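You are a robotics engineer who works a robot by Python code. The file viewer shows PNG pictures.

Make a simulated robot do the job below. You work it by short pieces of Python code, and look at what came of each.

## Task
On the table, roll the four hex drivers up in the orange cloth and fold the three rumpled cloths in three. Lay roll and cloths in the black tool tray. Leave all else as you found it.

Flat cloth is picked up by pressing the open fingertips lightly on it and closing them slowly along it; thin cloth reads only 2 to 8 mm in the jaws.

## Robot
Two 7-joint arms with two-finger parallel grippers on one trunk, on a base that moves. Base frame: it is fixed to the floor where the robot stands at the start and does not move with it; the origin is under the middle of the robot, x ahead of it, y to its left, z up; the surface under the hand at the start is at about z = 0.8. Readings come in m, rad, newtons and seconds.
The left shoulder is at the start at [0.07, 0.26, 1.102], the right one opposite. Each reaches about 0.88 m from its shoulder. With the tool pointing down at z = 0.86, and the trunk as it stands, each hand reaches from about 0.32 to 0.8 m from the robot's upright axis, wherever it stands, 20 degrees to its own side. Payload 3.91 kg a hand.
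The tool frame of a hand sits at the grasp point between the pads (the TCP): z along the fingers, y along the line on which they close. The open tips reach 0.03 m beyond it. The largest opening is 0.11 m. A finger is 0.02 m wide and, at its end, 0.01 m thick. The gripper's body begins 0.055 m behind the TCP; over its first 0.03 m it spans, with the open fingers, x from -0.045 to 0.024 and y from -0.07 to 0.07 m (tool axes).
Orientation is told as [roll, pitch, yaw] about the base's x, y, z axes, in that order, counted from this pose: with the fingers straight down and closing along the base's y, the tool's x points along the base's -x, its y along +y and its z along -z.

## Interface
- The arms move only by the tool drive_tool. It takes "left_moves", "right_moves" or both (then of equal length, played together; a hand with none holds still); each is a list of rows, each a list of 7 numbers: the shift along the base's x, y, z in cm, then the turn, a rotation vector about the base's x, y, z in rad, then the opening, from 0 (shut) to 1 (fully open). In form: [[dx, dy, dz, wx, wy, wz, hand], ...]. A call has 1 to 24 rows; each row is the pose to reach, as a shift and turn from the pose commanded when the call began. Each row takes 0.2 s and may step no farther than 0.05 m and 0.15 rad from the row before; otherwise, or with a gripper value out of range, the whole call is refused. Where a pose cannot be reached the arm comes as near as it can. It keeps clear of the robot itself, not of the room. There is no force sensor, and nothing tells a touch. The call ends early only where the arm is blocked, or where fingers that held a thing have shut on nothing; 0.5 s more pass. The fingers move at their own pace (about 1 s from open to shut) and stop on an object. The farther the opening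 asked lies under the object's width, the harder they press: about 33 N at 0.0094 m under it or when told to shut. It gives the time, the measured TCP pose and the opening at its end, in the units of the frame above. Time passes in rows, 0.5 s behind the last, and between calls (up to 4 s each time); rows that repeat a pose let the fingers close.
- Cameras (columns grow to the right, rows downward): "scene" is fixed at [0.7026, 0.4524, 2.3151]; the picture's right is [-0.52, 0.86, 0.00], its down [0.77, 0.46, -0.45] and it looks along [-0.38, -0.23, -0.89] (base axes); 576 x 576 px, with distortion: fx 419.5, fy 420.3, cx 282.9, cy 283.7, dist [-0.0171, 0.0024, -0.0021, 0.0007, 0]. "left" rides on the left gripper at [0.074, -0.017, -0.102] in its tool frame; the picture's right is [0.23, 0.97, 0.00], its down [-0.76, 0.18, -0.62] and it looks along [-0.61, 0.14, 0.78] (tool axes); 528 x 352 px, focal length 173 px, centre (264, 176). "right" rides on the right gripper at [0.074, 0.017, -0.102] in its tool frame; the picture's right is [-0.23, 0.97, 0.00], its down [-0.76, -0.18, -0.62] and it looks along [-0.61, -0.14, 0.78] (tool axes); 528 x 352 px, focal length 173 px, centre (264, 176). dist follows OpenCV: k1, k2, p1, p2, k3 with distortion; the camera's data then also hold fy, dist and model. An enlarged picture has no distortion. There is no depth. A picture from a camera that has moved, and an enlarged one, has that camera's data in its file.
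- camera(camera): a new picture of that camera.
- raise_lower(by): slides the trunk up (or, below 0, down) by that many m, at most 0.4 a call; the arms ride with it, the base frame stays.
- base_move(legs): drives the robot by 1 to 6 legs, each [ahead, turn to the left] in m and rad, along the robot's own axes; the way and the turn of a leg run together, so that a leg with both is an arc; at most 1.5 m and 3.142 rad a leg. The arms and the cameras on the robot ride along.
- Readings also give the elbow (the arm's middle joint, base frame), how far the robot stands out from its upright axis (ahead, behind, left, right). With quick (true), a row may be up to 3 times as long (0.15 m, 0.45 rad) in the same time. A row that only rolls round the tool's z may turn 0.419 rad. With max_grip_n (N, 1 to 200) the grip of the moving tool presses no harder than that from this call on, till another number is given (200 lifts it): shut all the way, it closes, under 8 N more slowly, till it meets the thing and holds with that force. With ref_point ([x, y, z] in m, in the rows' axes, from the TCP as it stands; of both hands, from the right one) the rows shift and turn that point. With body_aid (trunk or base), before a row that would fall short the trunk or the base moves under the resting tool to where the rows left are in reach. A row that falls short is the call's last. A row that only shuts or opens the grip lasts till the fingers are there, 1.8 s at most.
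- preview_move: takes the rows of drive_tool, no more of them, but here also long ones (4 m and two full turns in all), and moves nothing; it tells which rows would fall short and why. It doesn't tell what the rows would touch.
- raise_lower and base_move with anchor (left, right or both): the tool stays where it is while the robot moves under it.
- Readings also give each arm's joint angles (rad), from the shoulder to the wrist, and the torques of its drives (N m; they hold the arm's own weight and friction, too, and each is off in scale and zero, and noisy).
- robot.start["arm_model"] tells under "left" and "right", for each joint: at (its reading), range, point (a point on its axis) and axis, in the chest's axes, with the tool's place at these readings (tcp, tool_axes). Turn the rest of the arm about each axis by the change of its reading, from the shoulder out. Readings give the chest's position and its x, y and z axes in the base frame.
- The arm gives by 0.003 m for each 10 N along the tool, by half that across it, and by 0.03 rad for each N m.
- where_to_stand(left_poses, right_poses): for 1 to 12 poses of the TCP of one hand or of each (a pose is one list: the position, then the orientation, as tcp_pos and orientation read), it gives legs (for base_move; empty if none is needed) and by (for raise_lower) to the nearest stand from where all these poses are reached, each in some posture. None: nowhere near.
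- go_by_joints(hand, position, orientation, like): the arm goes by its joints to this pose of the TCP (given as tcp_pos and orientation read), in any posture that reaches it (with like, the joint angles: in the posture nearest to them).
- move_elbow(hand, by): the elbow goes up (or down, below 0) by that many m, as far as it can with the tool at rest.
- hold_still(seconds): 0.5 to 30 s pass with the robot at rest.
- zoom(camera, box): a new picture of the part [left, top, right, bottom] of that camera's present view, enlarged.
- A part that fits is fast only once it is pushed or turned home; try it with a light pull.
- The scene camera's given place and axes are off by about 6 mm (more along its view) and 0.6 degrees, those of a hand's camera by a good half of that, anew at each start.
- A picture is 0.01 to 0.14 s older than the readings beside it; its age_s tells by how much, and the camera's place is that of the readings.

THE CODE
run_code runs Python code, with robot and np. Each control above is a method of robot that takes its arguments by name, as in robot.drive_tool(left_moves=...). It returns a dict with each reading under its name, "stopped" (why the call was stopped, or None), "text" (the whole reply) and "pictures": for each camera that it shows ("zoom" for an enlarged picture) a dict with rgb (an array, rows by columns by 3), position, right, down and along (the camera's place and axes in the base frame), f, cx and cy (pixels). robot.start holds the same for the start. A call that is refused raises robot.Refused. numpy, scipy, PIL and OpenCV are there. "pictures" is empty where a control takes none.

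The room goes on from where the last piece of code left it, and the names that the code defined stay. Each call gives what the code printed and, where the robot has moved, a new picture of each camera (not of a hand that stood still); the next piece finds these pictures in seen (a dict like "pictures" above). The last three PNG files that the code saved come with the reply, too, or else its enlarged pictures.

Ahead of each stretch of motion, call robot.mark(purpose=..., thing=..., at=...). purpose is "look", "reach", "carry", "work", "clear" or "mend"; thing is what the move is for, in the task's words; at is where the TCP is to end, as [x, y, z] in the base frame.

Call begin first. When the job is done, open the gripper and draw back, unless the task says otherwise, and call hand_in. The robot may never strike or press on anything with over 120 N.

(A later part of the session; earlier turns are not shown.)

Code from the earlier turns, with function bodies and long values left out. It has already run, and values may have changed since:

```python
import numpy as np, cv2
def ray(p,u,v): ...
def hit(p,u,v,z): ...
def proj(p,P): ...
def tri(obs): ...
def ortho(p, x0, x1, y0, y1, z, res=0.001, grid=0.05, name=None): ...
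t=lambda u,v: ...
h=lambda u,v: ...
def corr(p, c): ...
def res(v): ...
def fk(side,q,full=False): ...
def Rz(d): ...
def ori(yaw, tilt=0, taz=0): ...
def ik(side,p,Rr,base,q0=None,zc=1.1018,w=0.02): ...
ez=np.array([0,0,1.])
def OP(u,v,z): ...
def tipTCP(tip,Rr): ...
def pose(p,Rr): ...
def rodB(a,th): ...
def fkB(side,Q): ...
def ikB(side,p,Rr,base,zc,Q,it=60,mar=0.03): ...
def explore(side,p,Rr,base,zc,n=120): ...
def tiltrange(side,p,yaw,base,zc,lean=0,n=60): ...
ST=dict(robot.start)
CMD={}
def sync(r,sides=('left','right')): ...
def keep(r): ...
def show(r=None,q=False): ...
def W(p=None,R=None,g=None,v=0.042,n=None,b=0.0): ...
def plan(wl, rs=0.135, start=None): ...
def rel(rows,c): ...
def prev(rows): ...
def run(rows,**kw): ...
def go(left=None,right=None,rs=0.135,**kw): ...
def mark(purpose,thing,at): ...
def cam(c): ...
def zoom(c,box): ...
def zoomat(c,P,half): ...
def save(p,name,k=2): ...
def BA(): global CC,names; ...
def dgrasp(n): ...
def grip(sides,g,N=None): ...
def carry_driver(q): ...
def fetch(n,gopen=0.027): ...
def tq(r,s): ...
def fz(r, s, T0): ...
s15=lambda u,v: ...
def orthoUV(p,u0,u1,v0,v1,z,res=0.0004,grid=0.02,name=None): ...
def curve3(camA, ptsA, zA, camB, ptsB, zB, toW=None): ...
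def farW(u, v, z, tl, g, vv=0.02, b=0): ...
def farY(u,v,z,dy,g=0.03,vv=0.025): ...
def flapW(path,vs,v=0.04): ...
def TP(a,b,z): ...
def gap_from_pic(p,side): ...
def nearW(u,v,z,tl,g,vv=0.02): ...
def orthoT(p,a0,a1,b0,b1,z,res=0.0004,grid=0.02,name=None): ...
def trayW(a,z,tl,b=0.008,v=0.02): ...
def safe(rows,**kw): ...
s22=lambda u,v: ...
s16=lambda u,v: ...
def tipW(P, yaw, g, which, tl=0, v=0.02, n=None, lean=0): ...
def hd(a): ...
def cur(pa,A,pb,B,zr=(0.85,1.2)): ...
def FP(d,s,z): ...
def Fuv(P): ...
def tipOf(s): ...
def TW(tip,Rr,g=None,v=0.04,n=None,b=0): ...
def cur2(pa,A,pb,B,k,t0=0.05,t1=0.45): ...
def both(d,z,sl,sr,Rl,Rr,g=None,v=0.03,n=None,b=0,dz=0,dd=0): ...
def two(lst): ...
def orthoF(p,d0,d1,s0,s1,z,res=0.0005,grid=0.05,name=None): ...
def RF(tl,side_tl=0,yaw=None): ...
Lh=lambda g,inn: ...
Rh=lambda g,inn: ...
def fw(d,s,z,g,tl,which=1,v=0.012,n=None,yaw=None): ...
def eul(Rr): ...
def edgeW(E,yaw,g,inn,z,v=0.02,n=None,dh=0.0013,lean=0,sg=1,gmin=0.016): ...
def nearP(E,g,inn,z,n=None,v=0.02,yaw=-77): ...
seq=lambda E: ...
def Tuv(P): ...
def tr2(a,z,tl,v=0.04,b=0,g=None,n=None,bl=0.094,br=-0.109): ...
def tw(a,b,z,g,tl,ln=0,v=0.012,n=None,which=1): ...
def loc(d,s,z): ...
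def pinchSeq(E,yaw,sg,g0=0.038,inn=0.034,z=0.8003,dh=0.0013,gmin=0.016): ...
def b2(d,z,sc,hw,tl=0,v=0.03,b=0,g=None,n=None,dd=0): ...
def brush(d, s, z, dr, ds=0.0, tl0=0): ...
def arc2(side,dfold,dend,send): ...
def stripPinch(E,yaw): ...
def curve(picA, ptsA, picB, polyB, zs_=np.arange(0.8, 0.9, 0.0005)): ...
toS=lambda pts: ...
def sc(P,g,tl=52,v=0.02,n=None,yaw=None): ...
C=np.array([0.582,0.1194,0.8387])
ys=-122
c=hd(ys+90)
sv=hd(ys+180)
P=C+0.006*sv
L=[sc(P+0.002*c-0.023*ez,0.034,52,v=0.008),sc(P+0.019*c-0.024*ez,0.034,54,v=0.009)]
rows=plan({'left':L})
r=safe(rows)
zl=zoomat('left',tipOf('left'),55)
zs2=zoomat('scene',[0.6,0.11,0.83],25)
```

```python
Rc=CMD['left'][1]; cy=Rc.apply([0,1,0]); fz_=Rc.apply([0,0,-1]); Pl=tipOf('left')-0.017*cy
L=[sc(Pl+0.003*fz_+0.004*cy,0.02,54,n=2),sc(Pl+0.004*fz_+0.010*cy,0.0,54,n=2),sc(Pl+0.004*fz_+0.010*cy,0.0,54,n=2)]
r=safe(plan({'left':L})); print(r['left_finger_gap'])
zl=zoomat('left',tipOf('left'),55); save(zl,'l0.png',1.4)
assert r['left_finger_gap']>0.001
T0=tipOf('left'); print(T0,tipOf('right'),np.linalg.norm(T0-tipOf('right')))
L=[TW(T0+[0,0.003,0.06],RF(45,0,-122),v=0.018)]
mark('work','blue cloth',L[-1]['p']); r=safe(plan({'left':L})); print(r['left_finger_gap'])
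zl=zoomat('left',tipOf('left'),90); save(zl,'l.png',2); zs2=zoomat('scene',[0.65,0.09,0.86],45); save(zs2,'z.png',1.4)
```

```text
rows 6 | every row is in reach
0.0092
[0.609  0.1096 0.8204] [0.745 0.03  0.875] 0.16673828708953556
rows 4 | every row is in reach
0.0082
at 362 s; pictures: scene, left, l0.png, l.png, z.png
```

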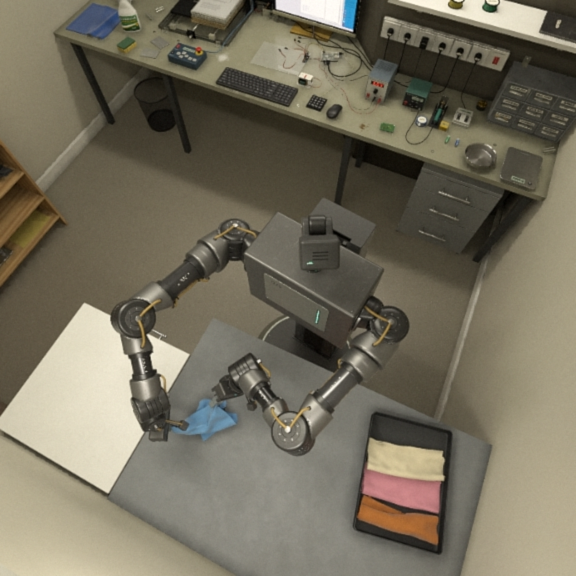

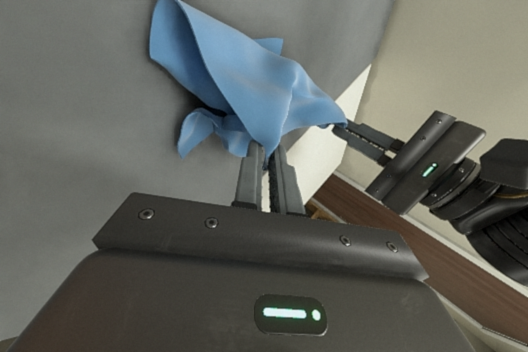

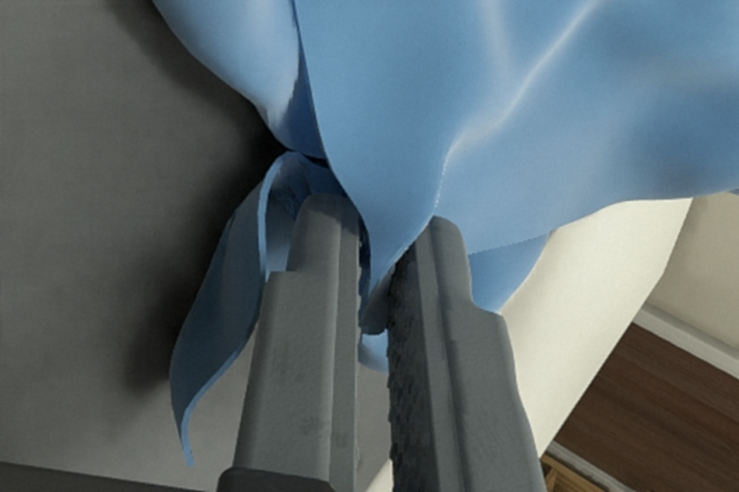

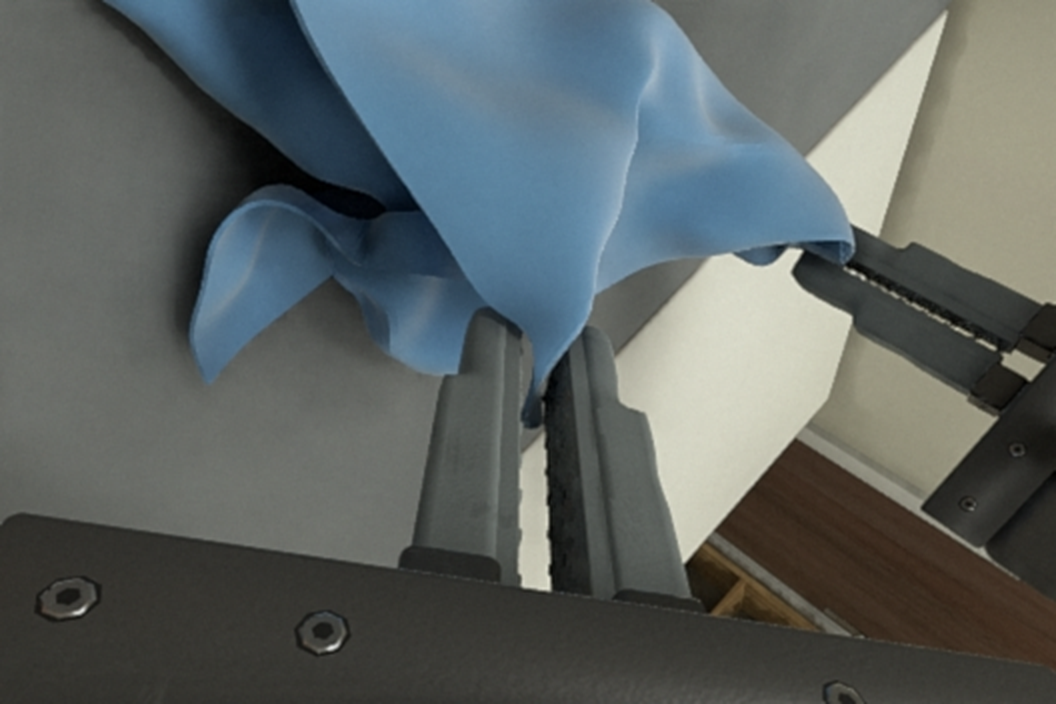

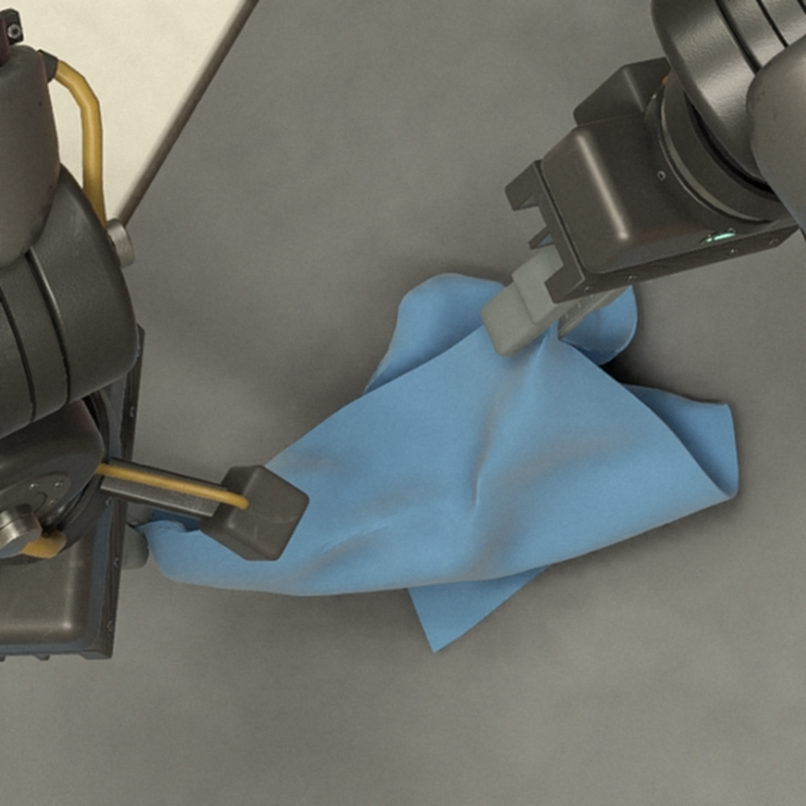

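```python
x,y,hh=ST['robot x, y, heading']; FA=np.degrees(hh); F0=np.array([x,y,0]); fa=hd(FA); fb=hd(FA+90); yF=FA-90
print(Fuv(tipOf('left')),Fuv(tipOf('right')))
def pair(dc,sc_,z,ang,ln):
    u=np.array([np.cos(np.radians(ang)),np.sin(np.radians(ang))])*ln/2
    return FP(dc-u[0],sc_-u[1],z),FP(dc+u[0],sc_+u[1],z)
a1,b1=pair(0.545,-0.11,0.95,-45,0.172); a2,b2_=pair(0.535,-0.055,1.06,-70,0.182); a3,b3=pair(0.55,0.005,1.155,-90,0.19)
L=[TW(a1,RF(28,8,-114),v=0.025,b=0.004),TW(a2,RF(10,15,-102),v=0.035,b=0.005),TW(a3,RF(0,15),v=0.03)]
R=[TW(b1,RF(2,0,-66),v=0.025,b=0.004),TW(b2_,RF(1,0,-80),v=0.035,b=0.005),TW(b3,RF(0),v=0.03)]
rows=plan({'left':L,'right':R}); mark('work','blue cloth',L[-1]['p']); r=safe(rows); print(r['left_finger_gap'],r['right_finger_gap'])
```

```text
[ 0.4787 -0.0989  0.8804] [ 0.6183 -0.1752  0.875 ]
rows 14 | every row is in reach
0.0022 0.0028
at 365 s; pictures: scene, right, left
```

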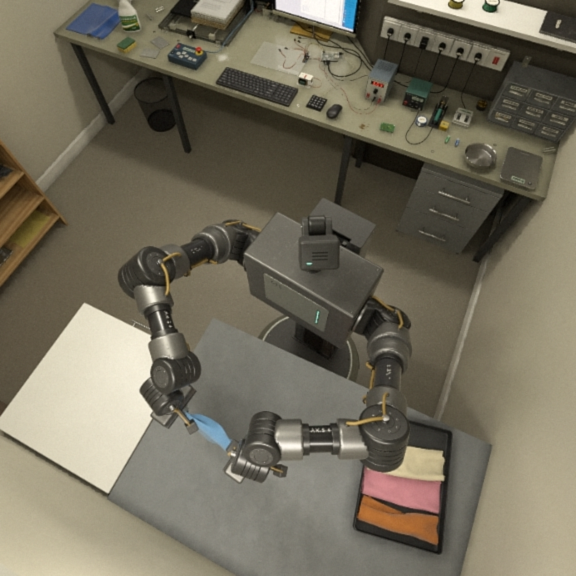

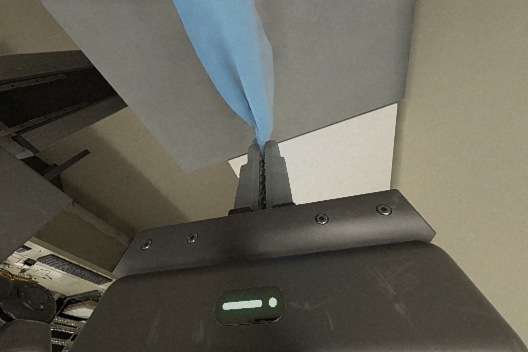

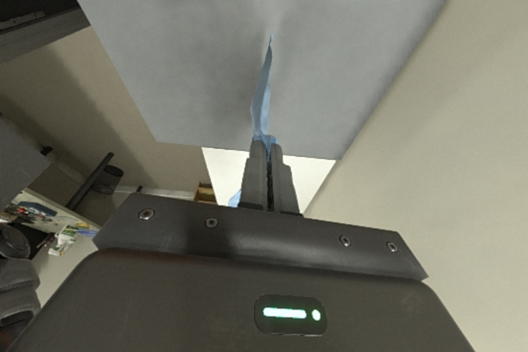

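```python
zl=zoomat('left',FP(0.55,0.1,1.0),90); save(zl,'l.png',1.6); pr=cam('right'); save(pr,'r.png',2)
z=zoomat('scene',FP(0.55,0,1.0),70); save(z,'z.png',1.5)
```

```text
at 369 s; pictures: l.png, r.png, z.png
```

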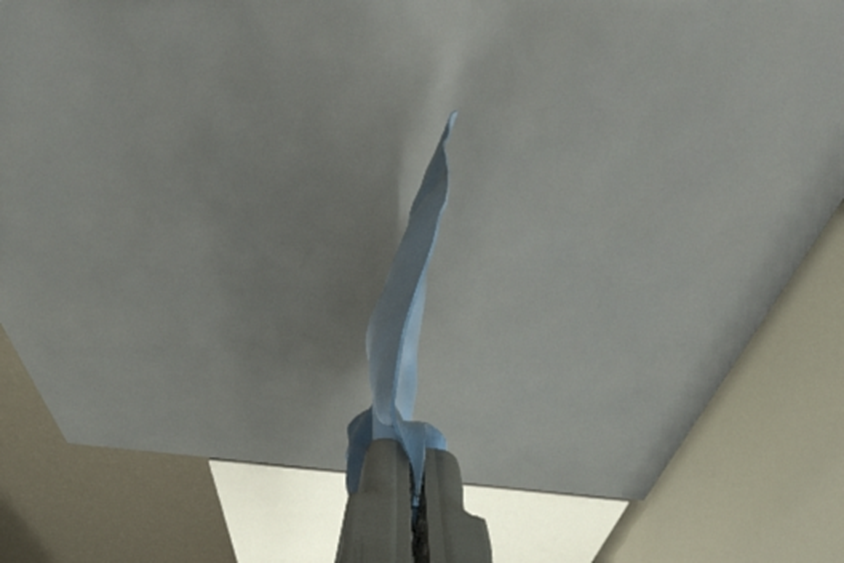

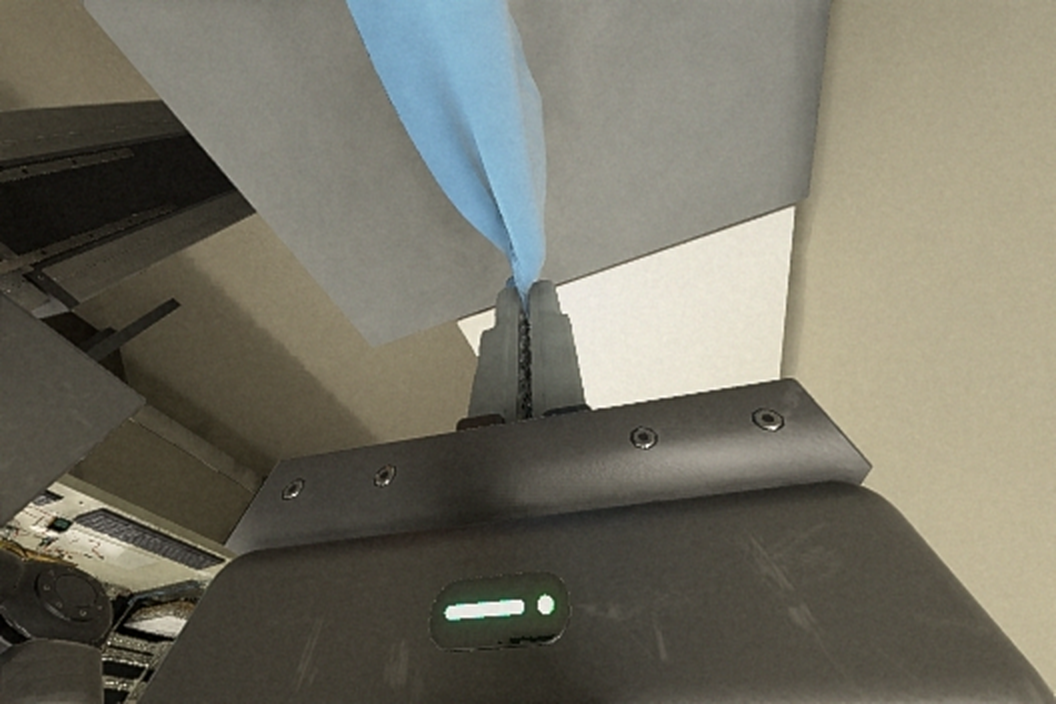

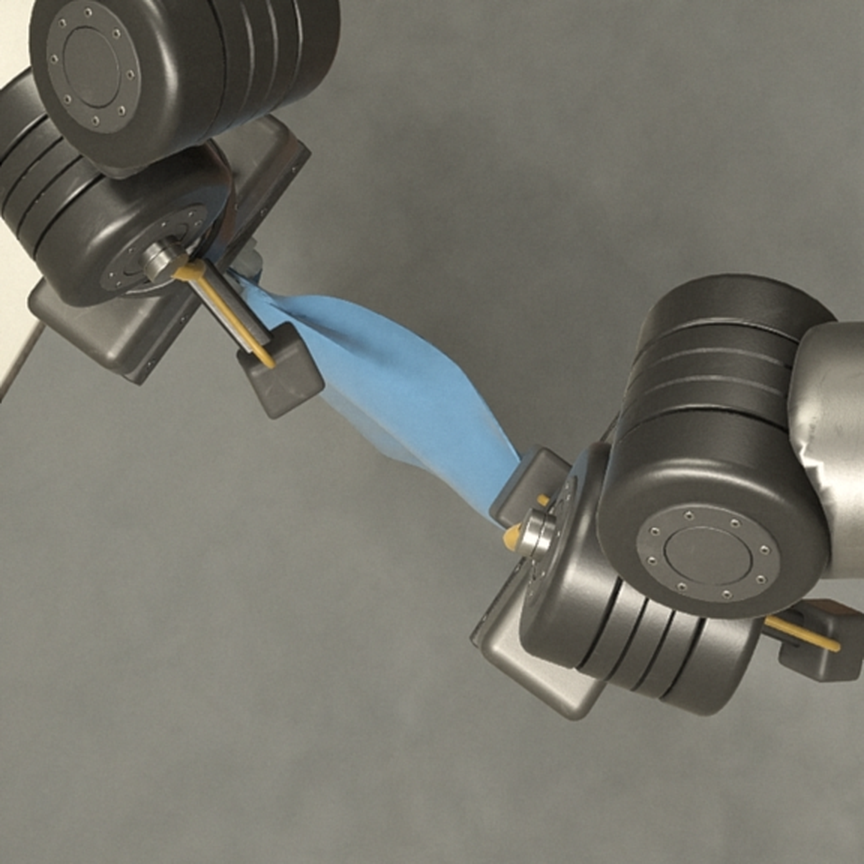

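```python
def b3(d,z,sc_,hw,ln,v,b=0,tl=0,dzl=0.012): return (TW(FP(d,sc_+hw,z+dzl),RF(tl,ln),v=v,b=b),TW(FP(d,sc_-hw,z),RF(tl),v=v,b=b))
lst=[b3(0.61,1.135,0.005,0.100,14,0.02,0.004),b3(0.605,1.105,0.005,0.102,12,0.018,0.003),b3(0.57,1.065,0.006,0.102,11,0.02),b3(0.35,0.885,0.01,0.102,8,0.028,tl=-2)]
rows=plan(two(lst)); mark('work','blue cloth',lst[-1][0]['p'])
r=safe(rows); print(r['left_finger_gap'],r['right_finger_gap'])
pl=cam('left'); pr=cam('right'); 
z=zoomat('scene',FP(0.47,0,0.82),70)
_=orthoF(z,0.28,0.66,-0.18,0.22,0.802,name='o1.png');save(pl,'l.png',2);save(pr,'r.png',2)
```

```text
rows 20 | every row is in reach
0.0022 0.0028
at 373 s; pictures: scene, right, left, o1.png, l.png, r.png
```

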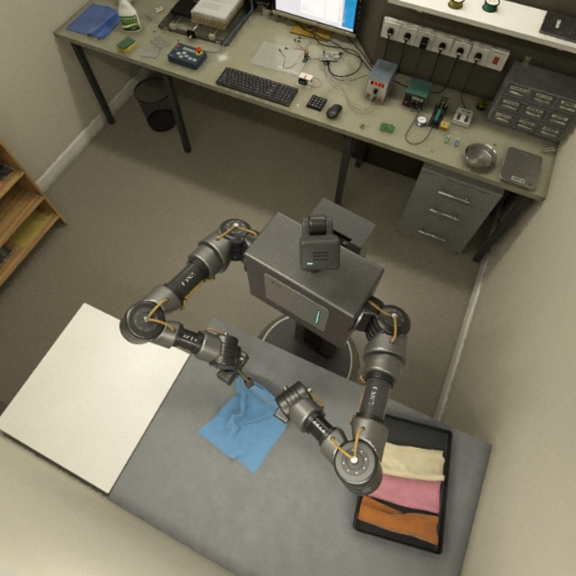

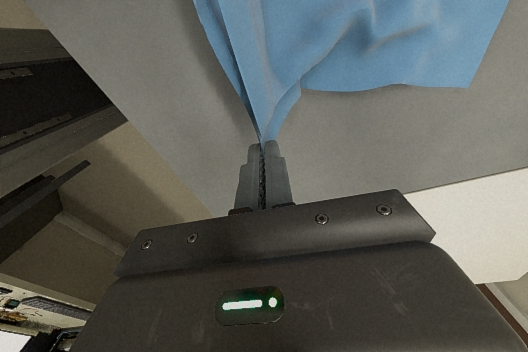

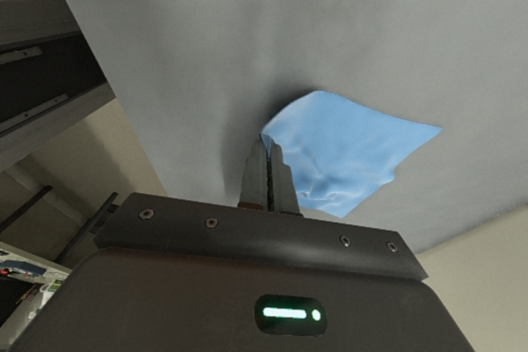

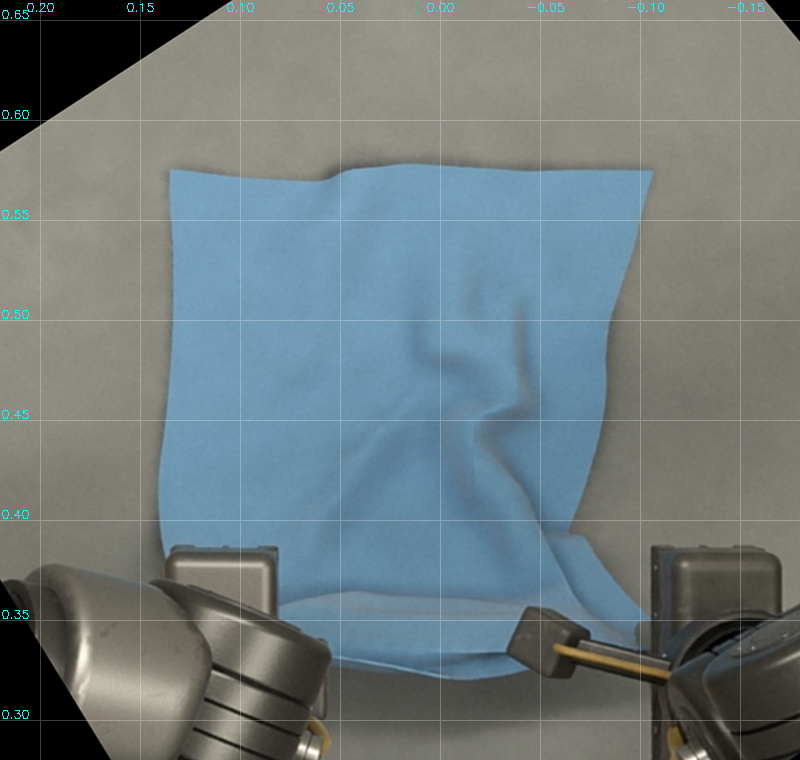

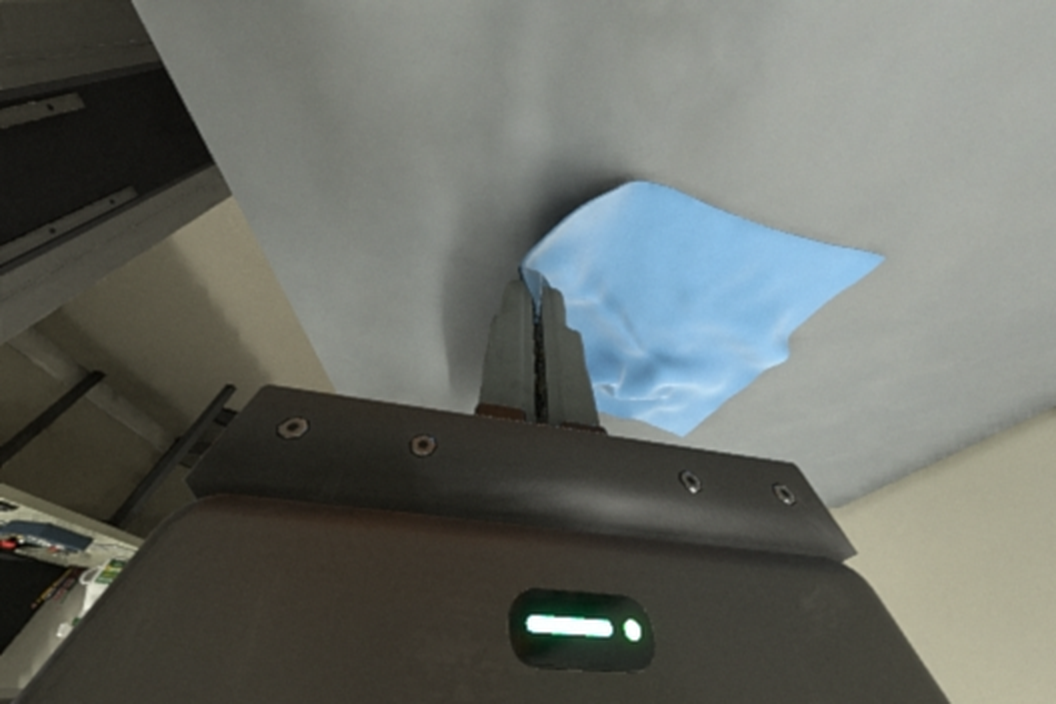

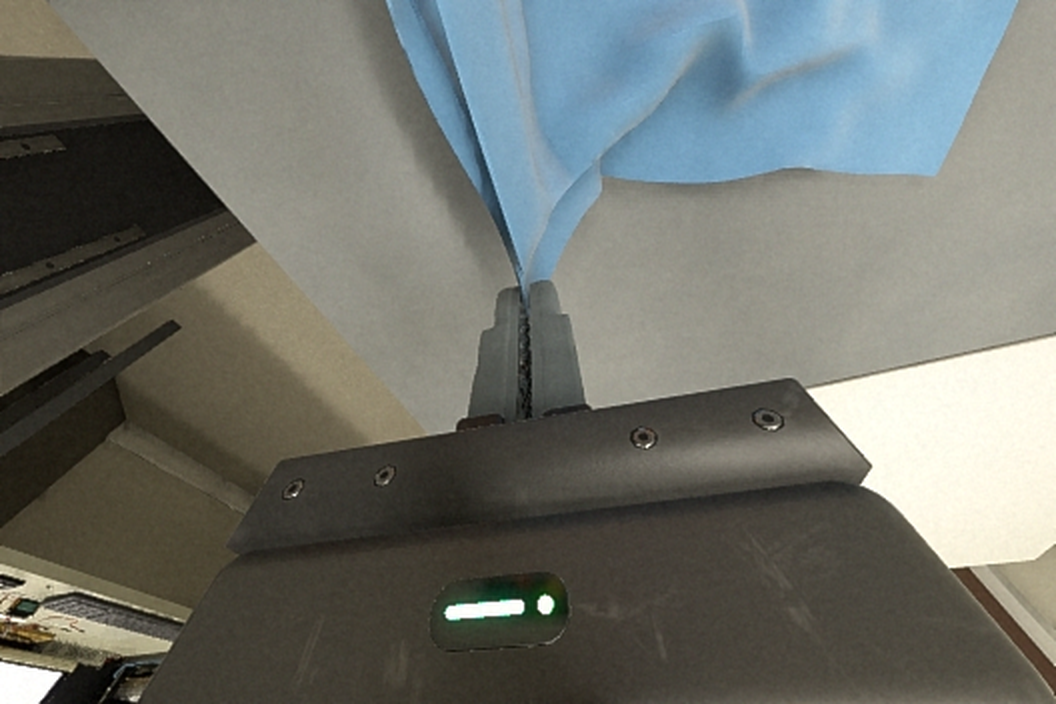

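```python
lst=[(TW(FP(0.33,0.113,0.897),RF(-3,6),v=0.012),TW(FP(0.328,-0.108,0.888),RF(-3),v=0.012))]
rows=plan(two(lst)); mark('work','blue cloth',lst[-1][0]['p'])
r=safe(rows); print(r['left_finger_gap'],r['right_finger_gap'])
pl=cam('left'); pr=cam('right'); 
z=zoomat('scene',FP(0.47,0,0.82),70)
_=orthoF(z,0.28,0.66,-0.18,0.22,0.802,name='o1.png');save(pl,'l.png',2);save(pr,'r.png',2)
```

```text
rows 3 | every row is in reach
0.002 0.0028
at 375 s; pictures: scene, right, left, o1.png, l.png, r.png
```

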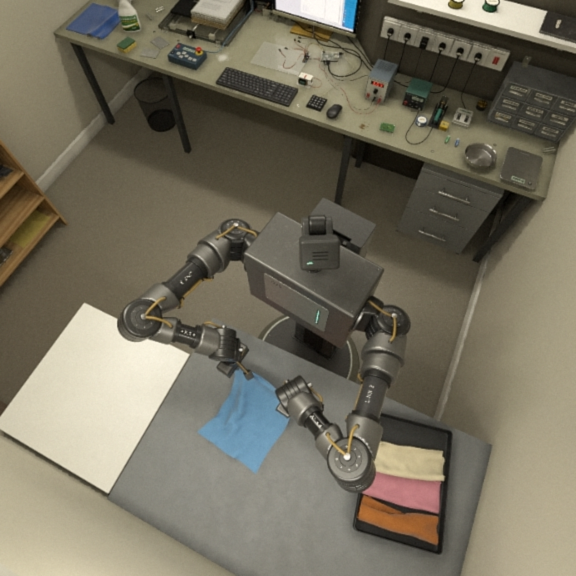

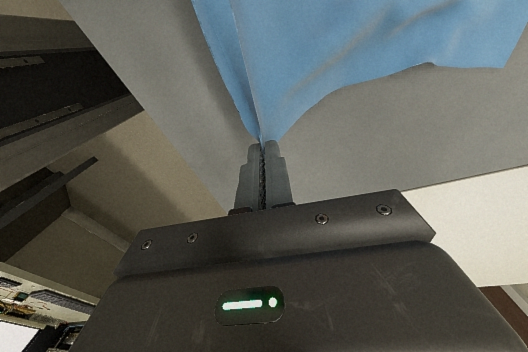

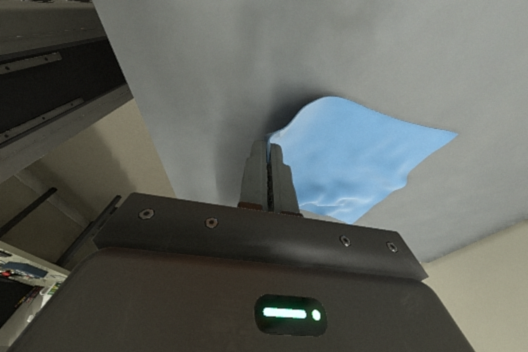

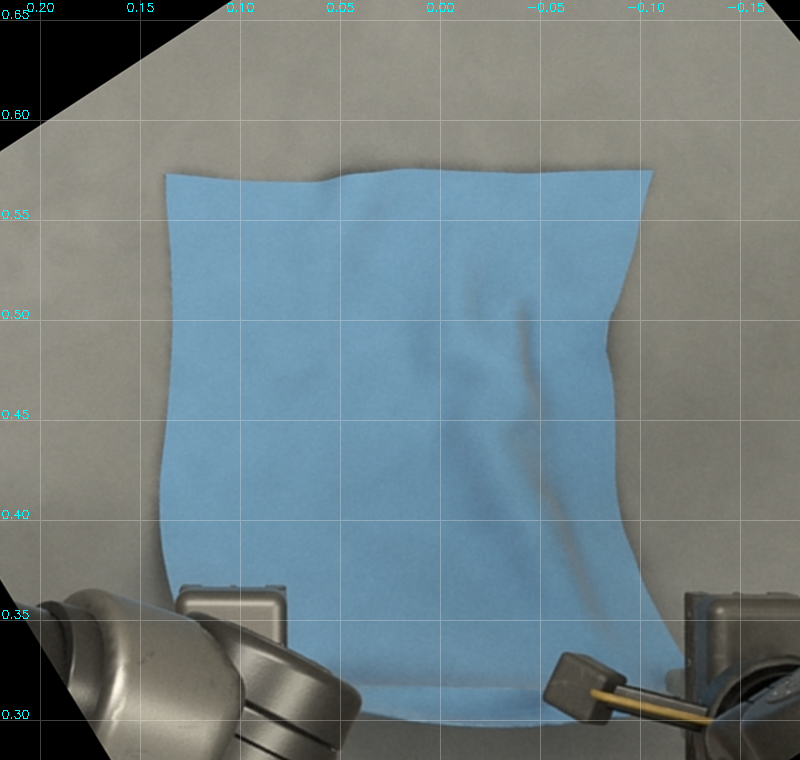

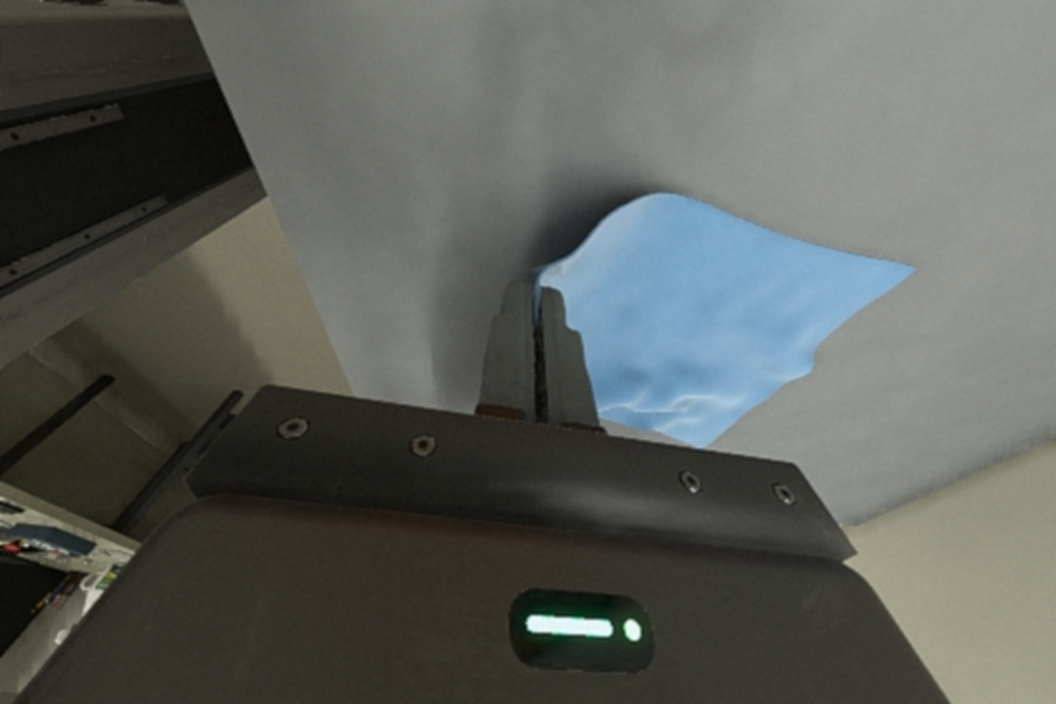

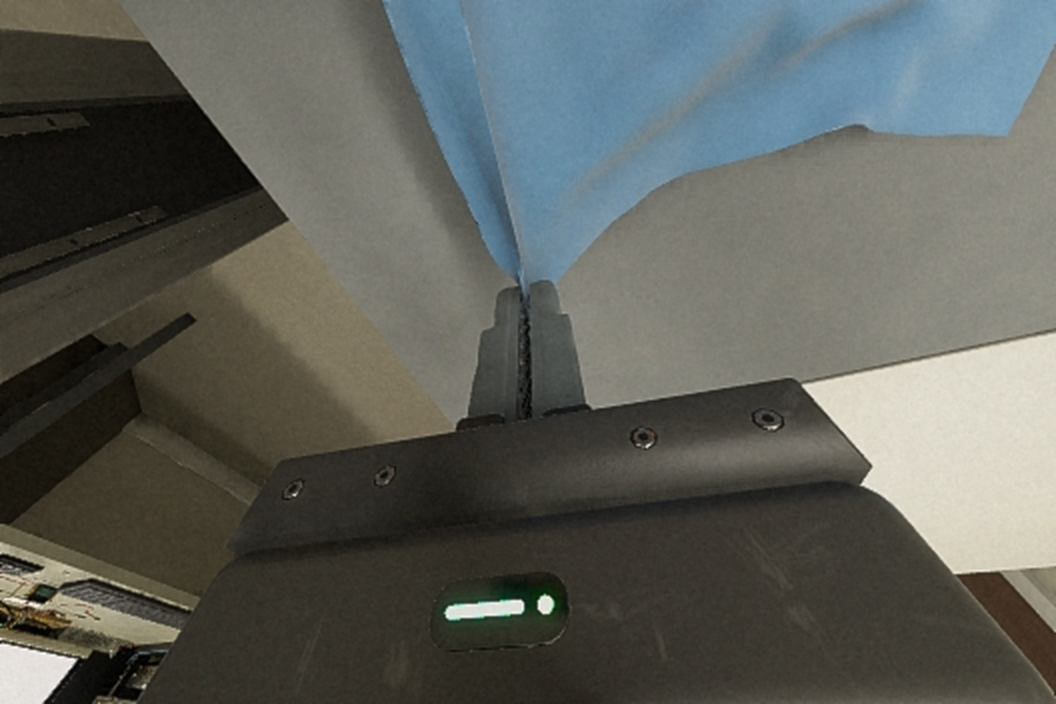

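```python
lst=[(TW(FP(0.33,0.111,0.90),RF(-3,6),v=0.012),TW(FP(0.314,-0.108,0.908),RF(-4),v=0.012))]
rows=plan(two(lst)); mark('work','blue cloth',lst[-1][1]['p'])
r=safe(rows); print(r['left_finger_gap'],r['right_finger_gap'])
z=zoomat('scene',FP(0.47,0,0.82),70)
_=orthoF(z,0.28,0.66,-0.18,0.22,0.802,name='o1.png'); zl=zoomat('left',tipOf('left'),40); save(zl,'l.png',1.5)
```

```text
rows 3 | every row is in reach
0.0022 0.0028
at 376 s; pictures: scene, right, left, o1.png, l.png
```

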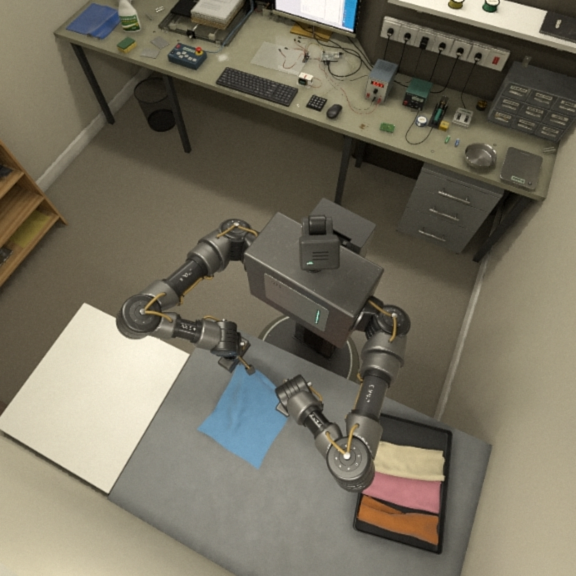

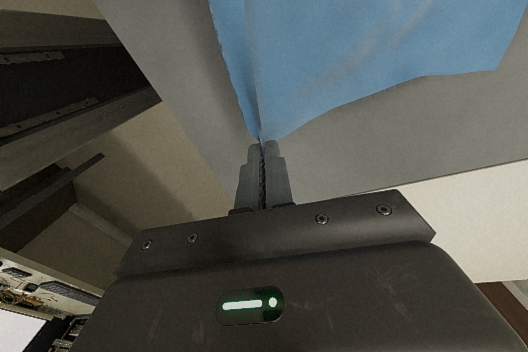

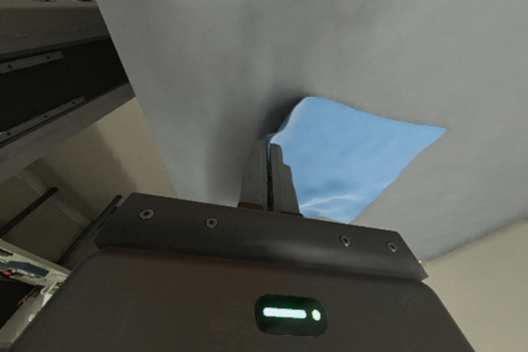

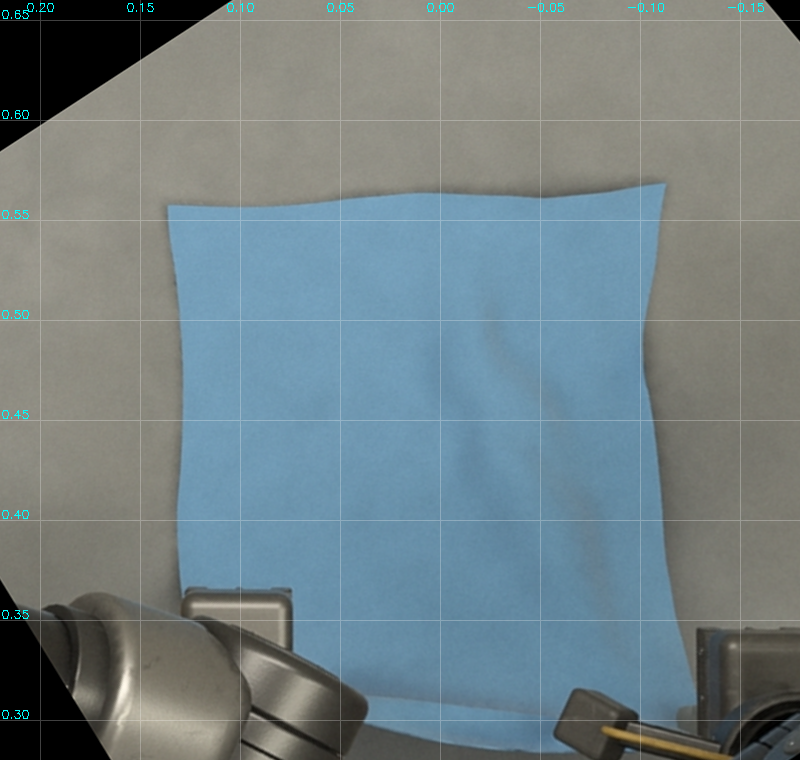

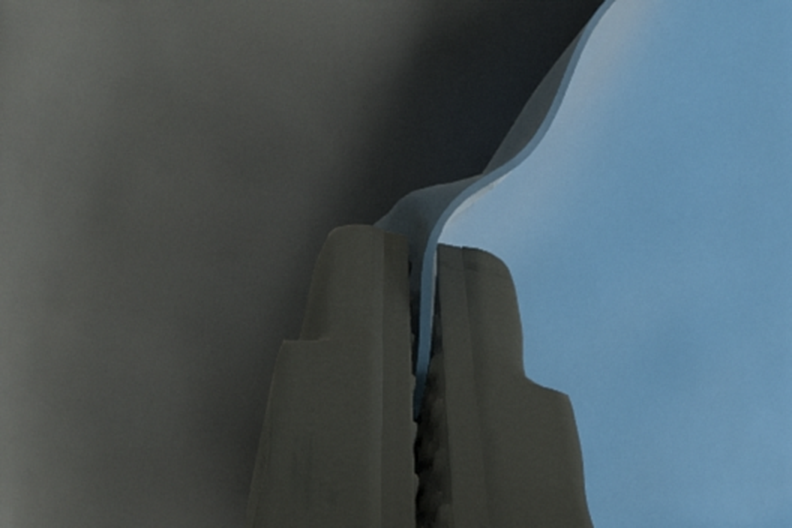

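```python
lst=[(TW(FP(0.36,0.113,0.89),RF(-4,5),v=0.025,b=0.004),TW(FP(0.355,-0.102,0.885),RF(-4),v=0.025,b=0.004)),
     (TW(FP(0.402,0.115,0.857),RF(-6,3),v=0.02,b=0.003),TW(FP(0.399,-0.099,0.853),RF(-6),v=0.02,b=0.003)),
     (TW(FP(0.425,0.117,0.817),RF(-8,0),v=0.016),TW(FP(0.423,-0.097,0.816),RF(-8),v=0.016))]
rows=plan(two(lst)); mark('work','blue cloth',lst[-1][0]['p'])
r=safe(rows); print(r['left_finger_gap'],r['right_finger_gap'])
pl=cam('left'); pr=cam('right'); 
z=zoomat('scene',FP(0.46,0.01,0.82),70)
_=orthoF(z,0.30,0.60,-0.16,0.18,0.803,res=0.0004,name='o1.png');save(pl,'l.png',2);save(pr,'r.png',2)
```

```text
rows 8 | every row is in reach
0.0022 0.0028
at 378 s; pictures: scene, right, left, o1.png, l.png, r.png
```

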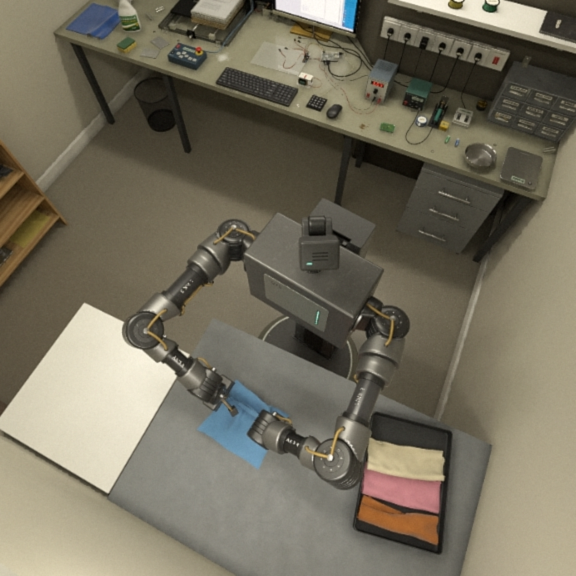

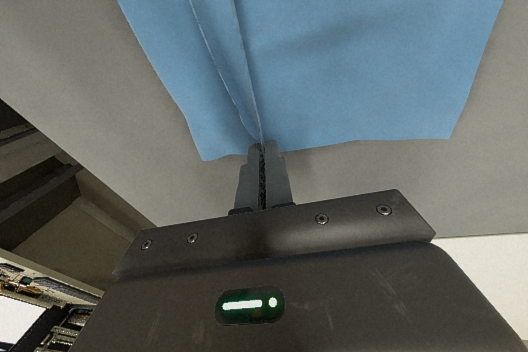

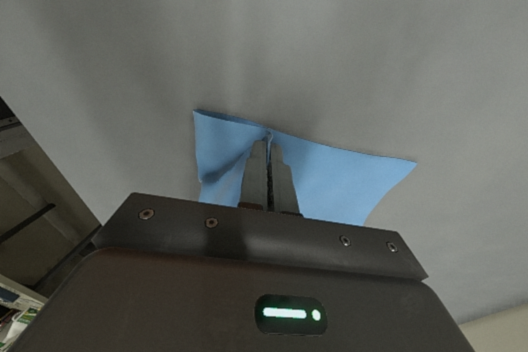

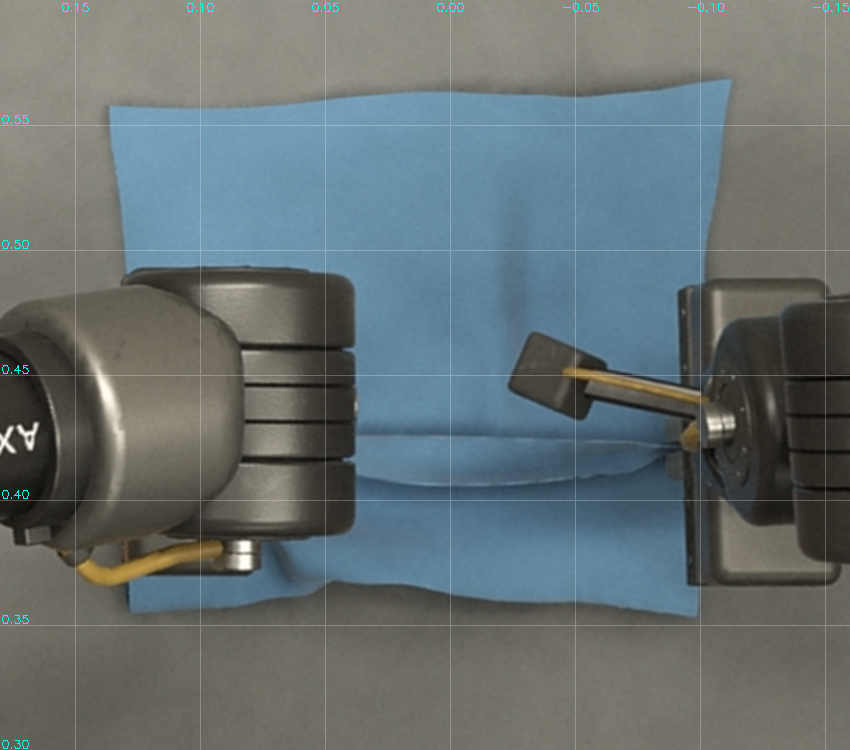

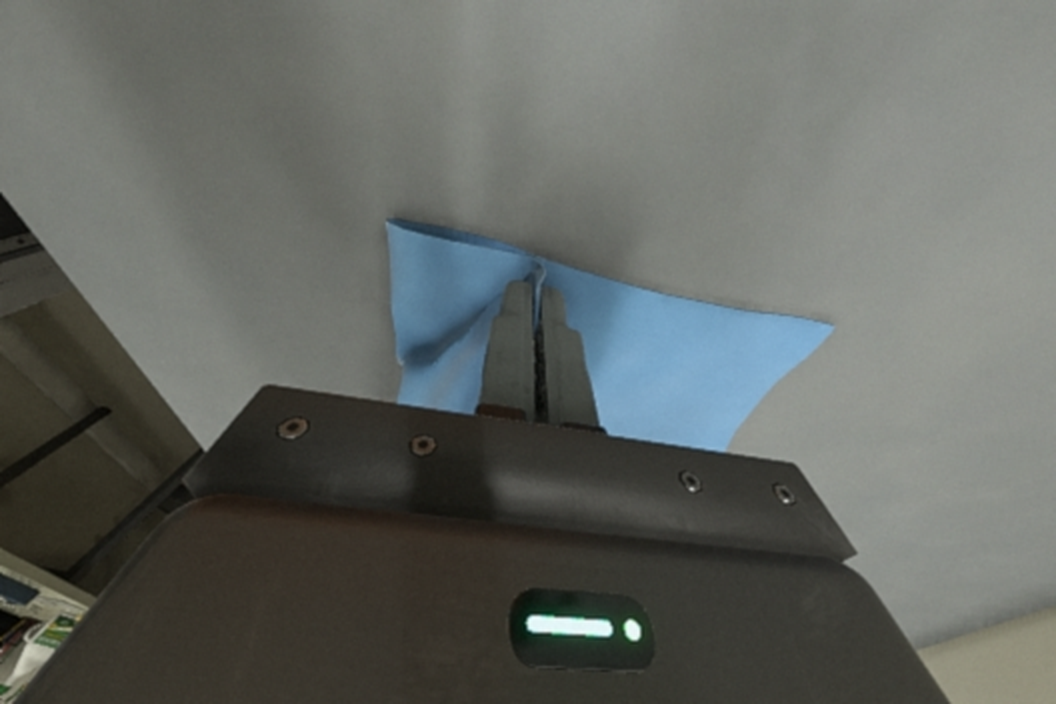

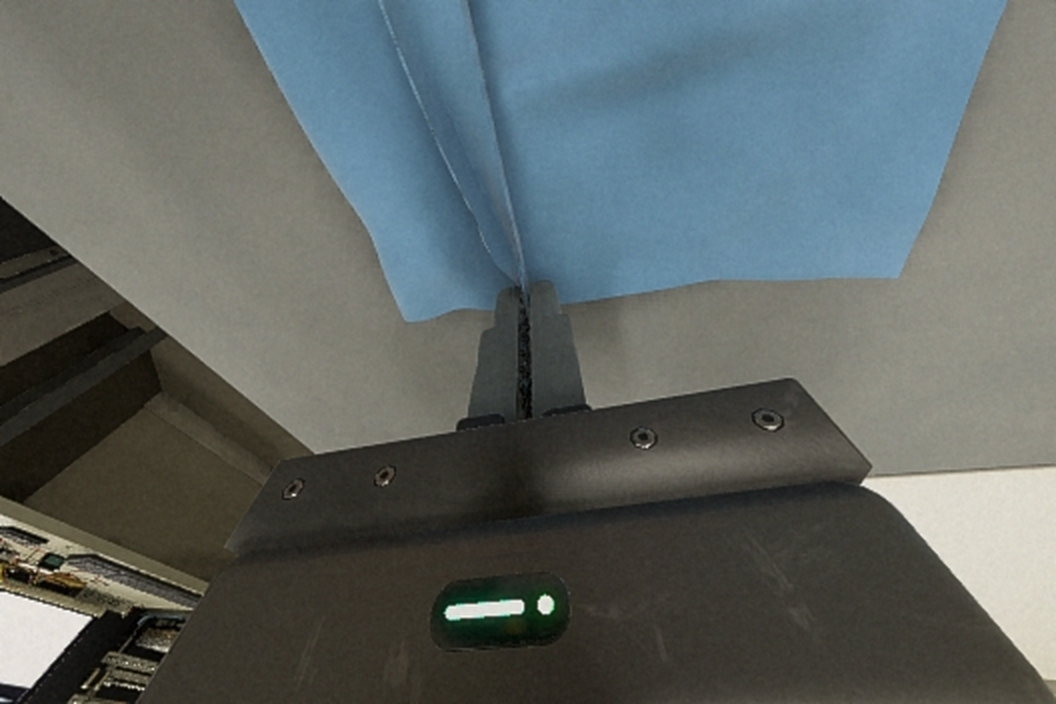

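```python
EL=FP(0.5575,0.121,0); ER=FP(0.566,-0.095,0); yl=yF-1; yr=yF+8
L=brush(0.425,0.117,0.8075,1,0.001,-4)+[edgeW(EL,yl,0.038,0.034,0.826,v=0.03)]
R=brush(0.423,-0.097,0.8072,1,-0.001,-4)+[edgeW(ER,yr,0.038,0.034,0.826,v=0.03)]
rows=plan({'left':L,'right':R}); mark('work','blue cloth',L[-2]['p'])
r=safe(rows); print(r['left_finger_gap'],r['right_finger_gap'])
pl=cam('left'); pr=cam('right'); 
z=zoomat('scene',FP(0.46,0.01,0.82),70)
_=orthoF(z,0.32,0.62,-0.16,0.18,0.803,res=0.0004,name='o1.png');_=orthoF(pl,0.32,0.62,-0.16,0.18,0.802,res=0.0004,name='o2.png');_=orthoF(pr,0.32,0.62,-0.16,0.18,0.802,res=0.0004,name='o3.png')
```

```text
rows 13 | every row is in reach
0.0382 0.0388
at 382 s; pictures: scene, right, left, o1.png, o2.png, o3.png
```

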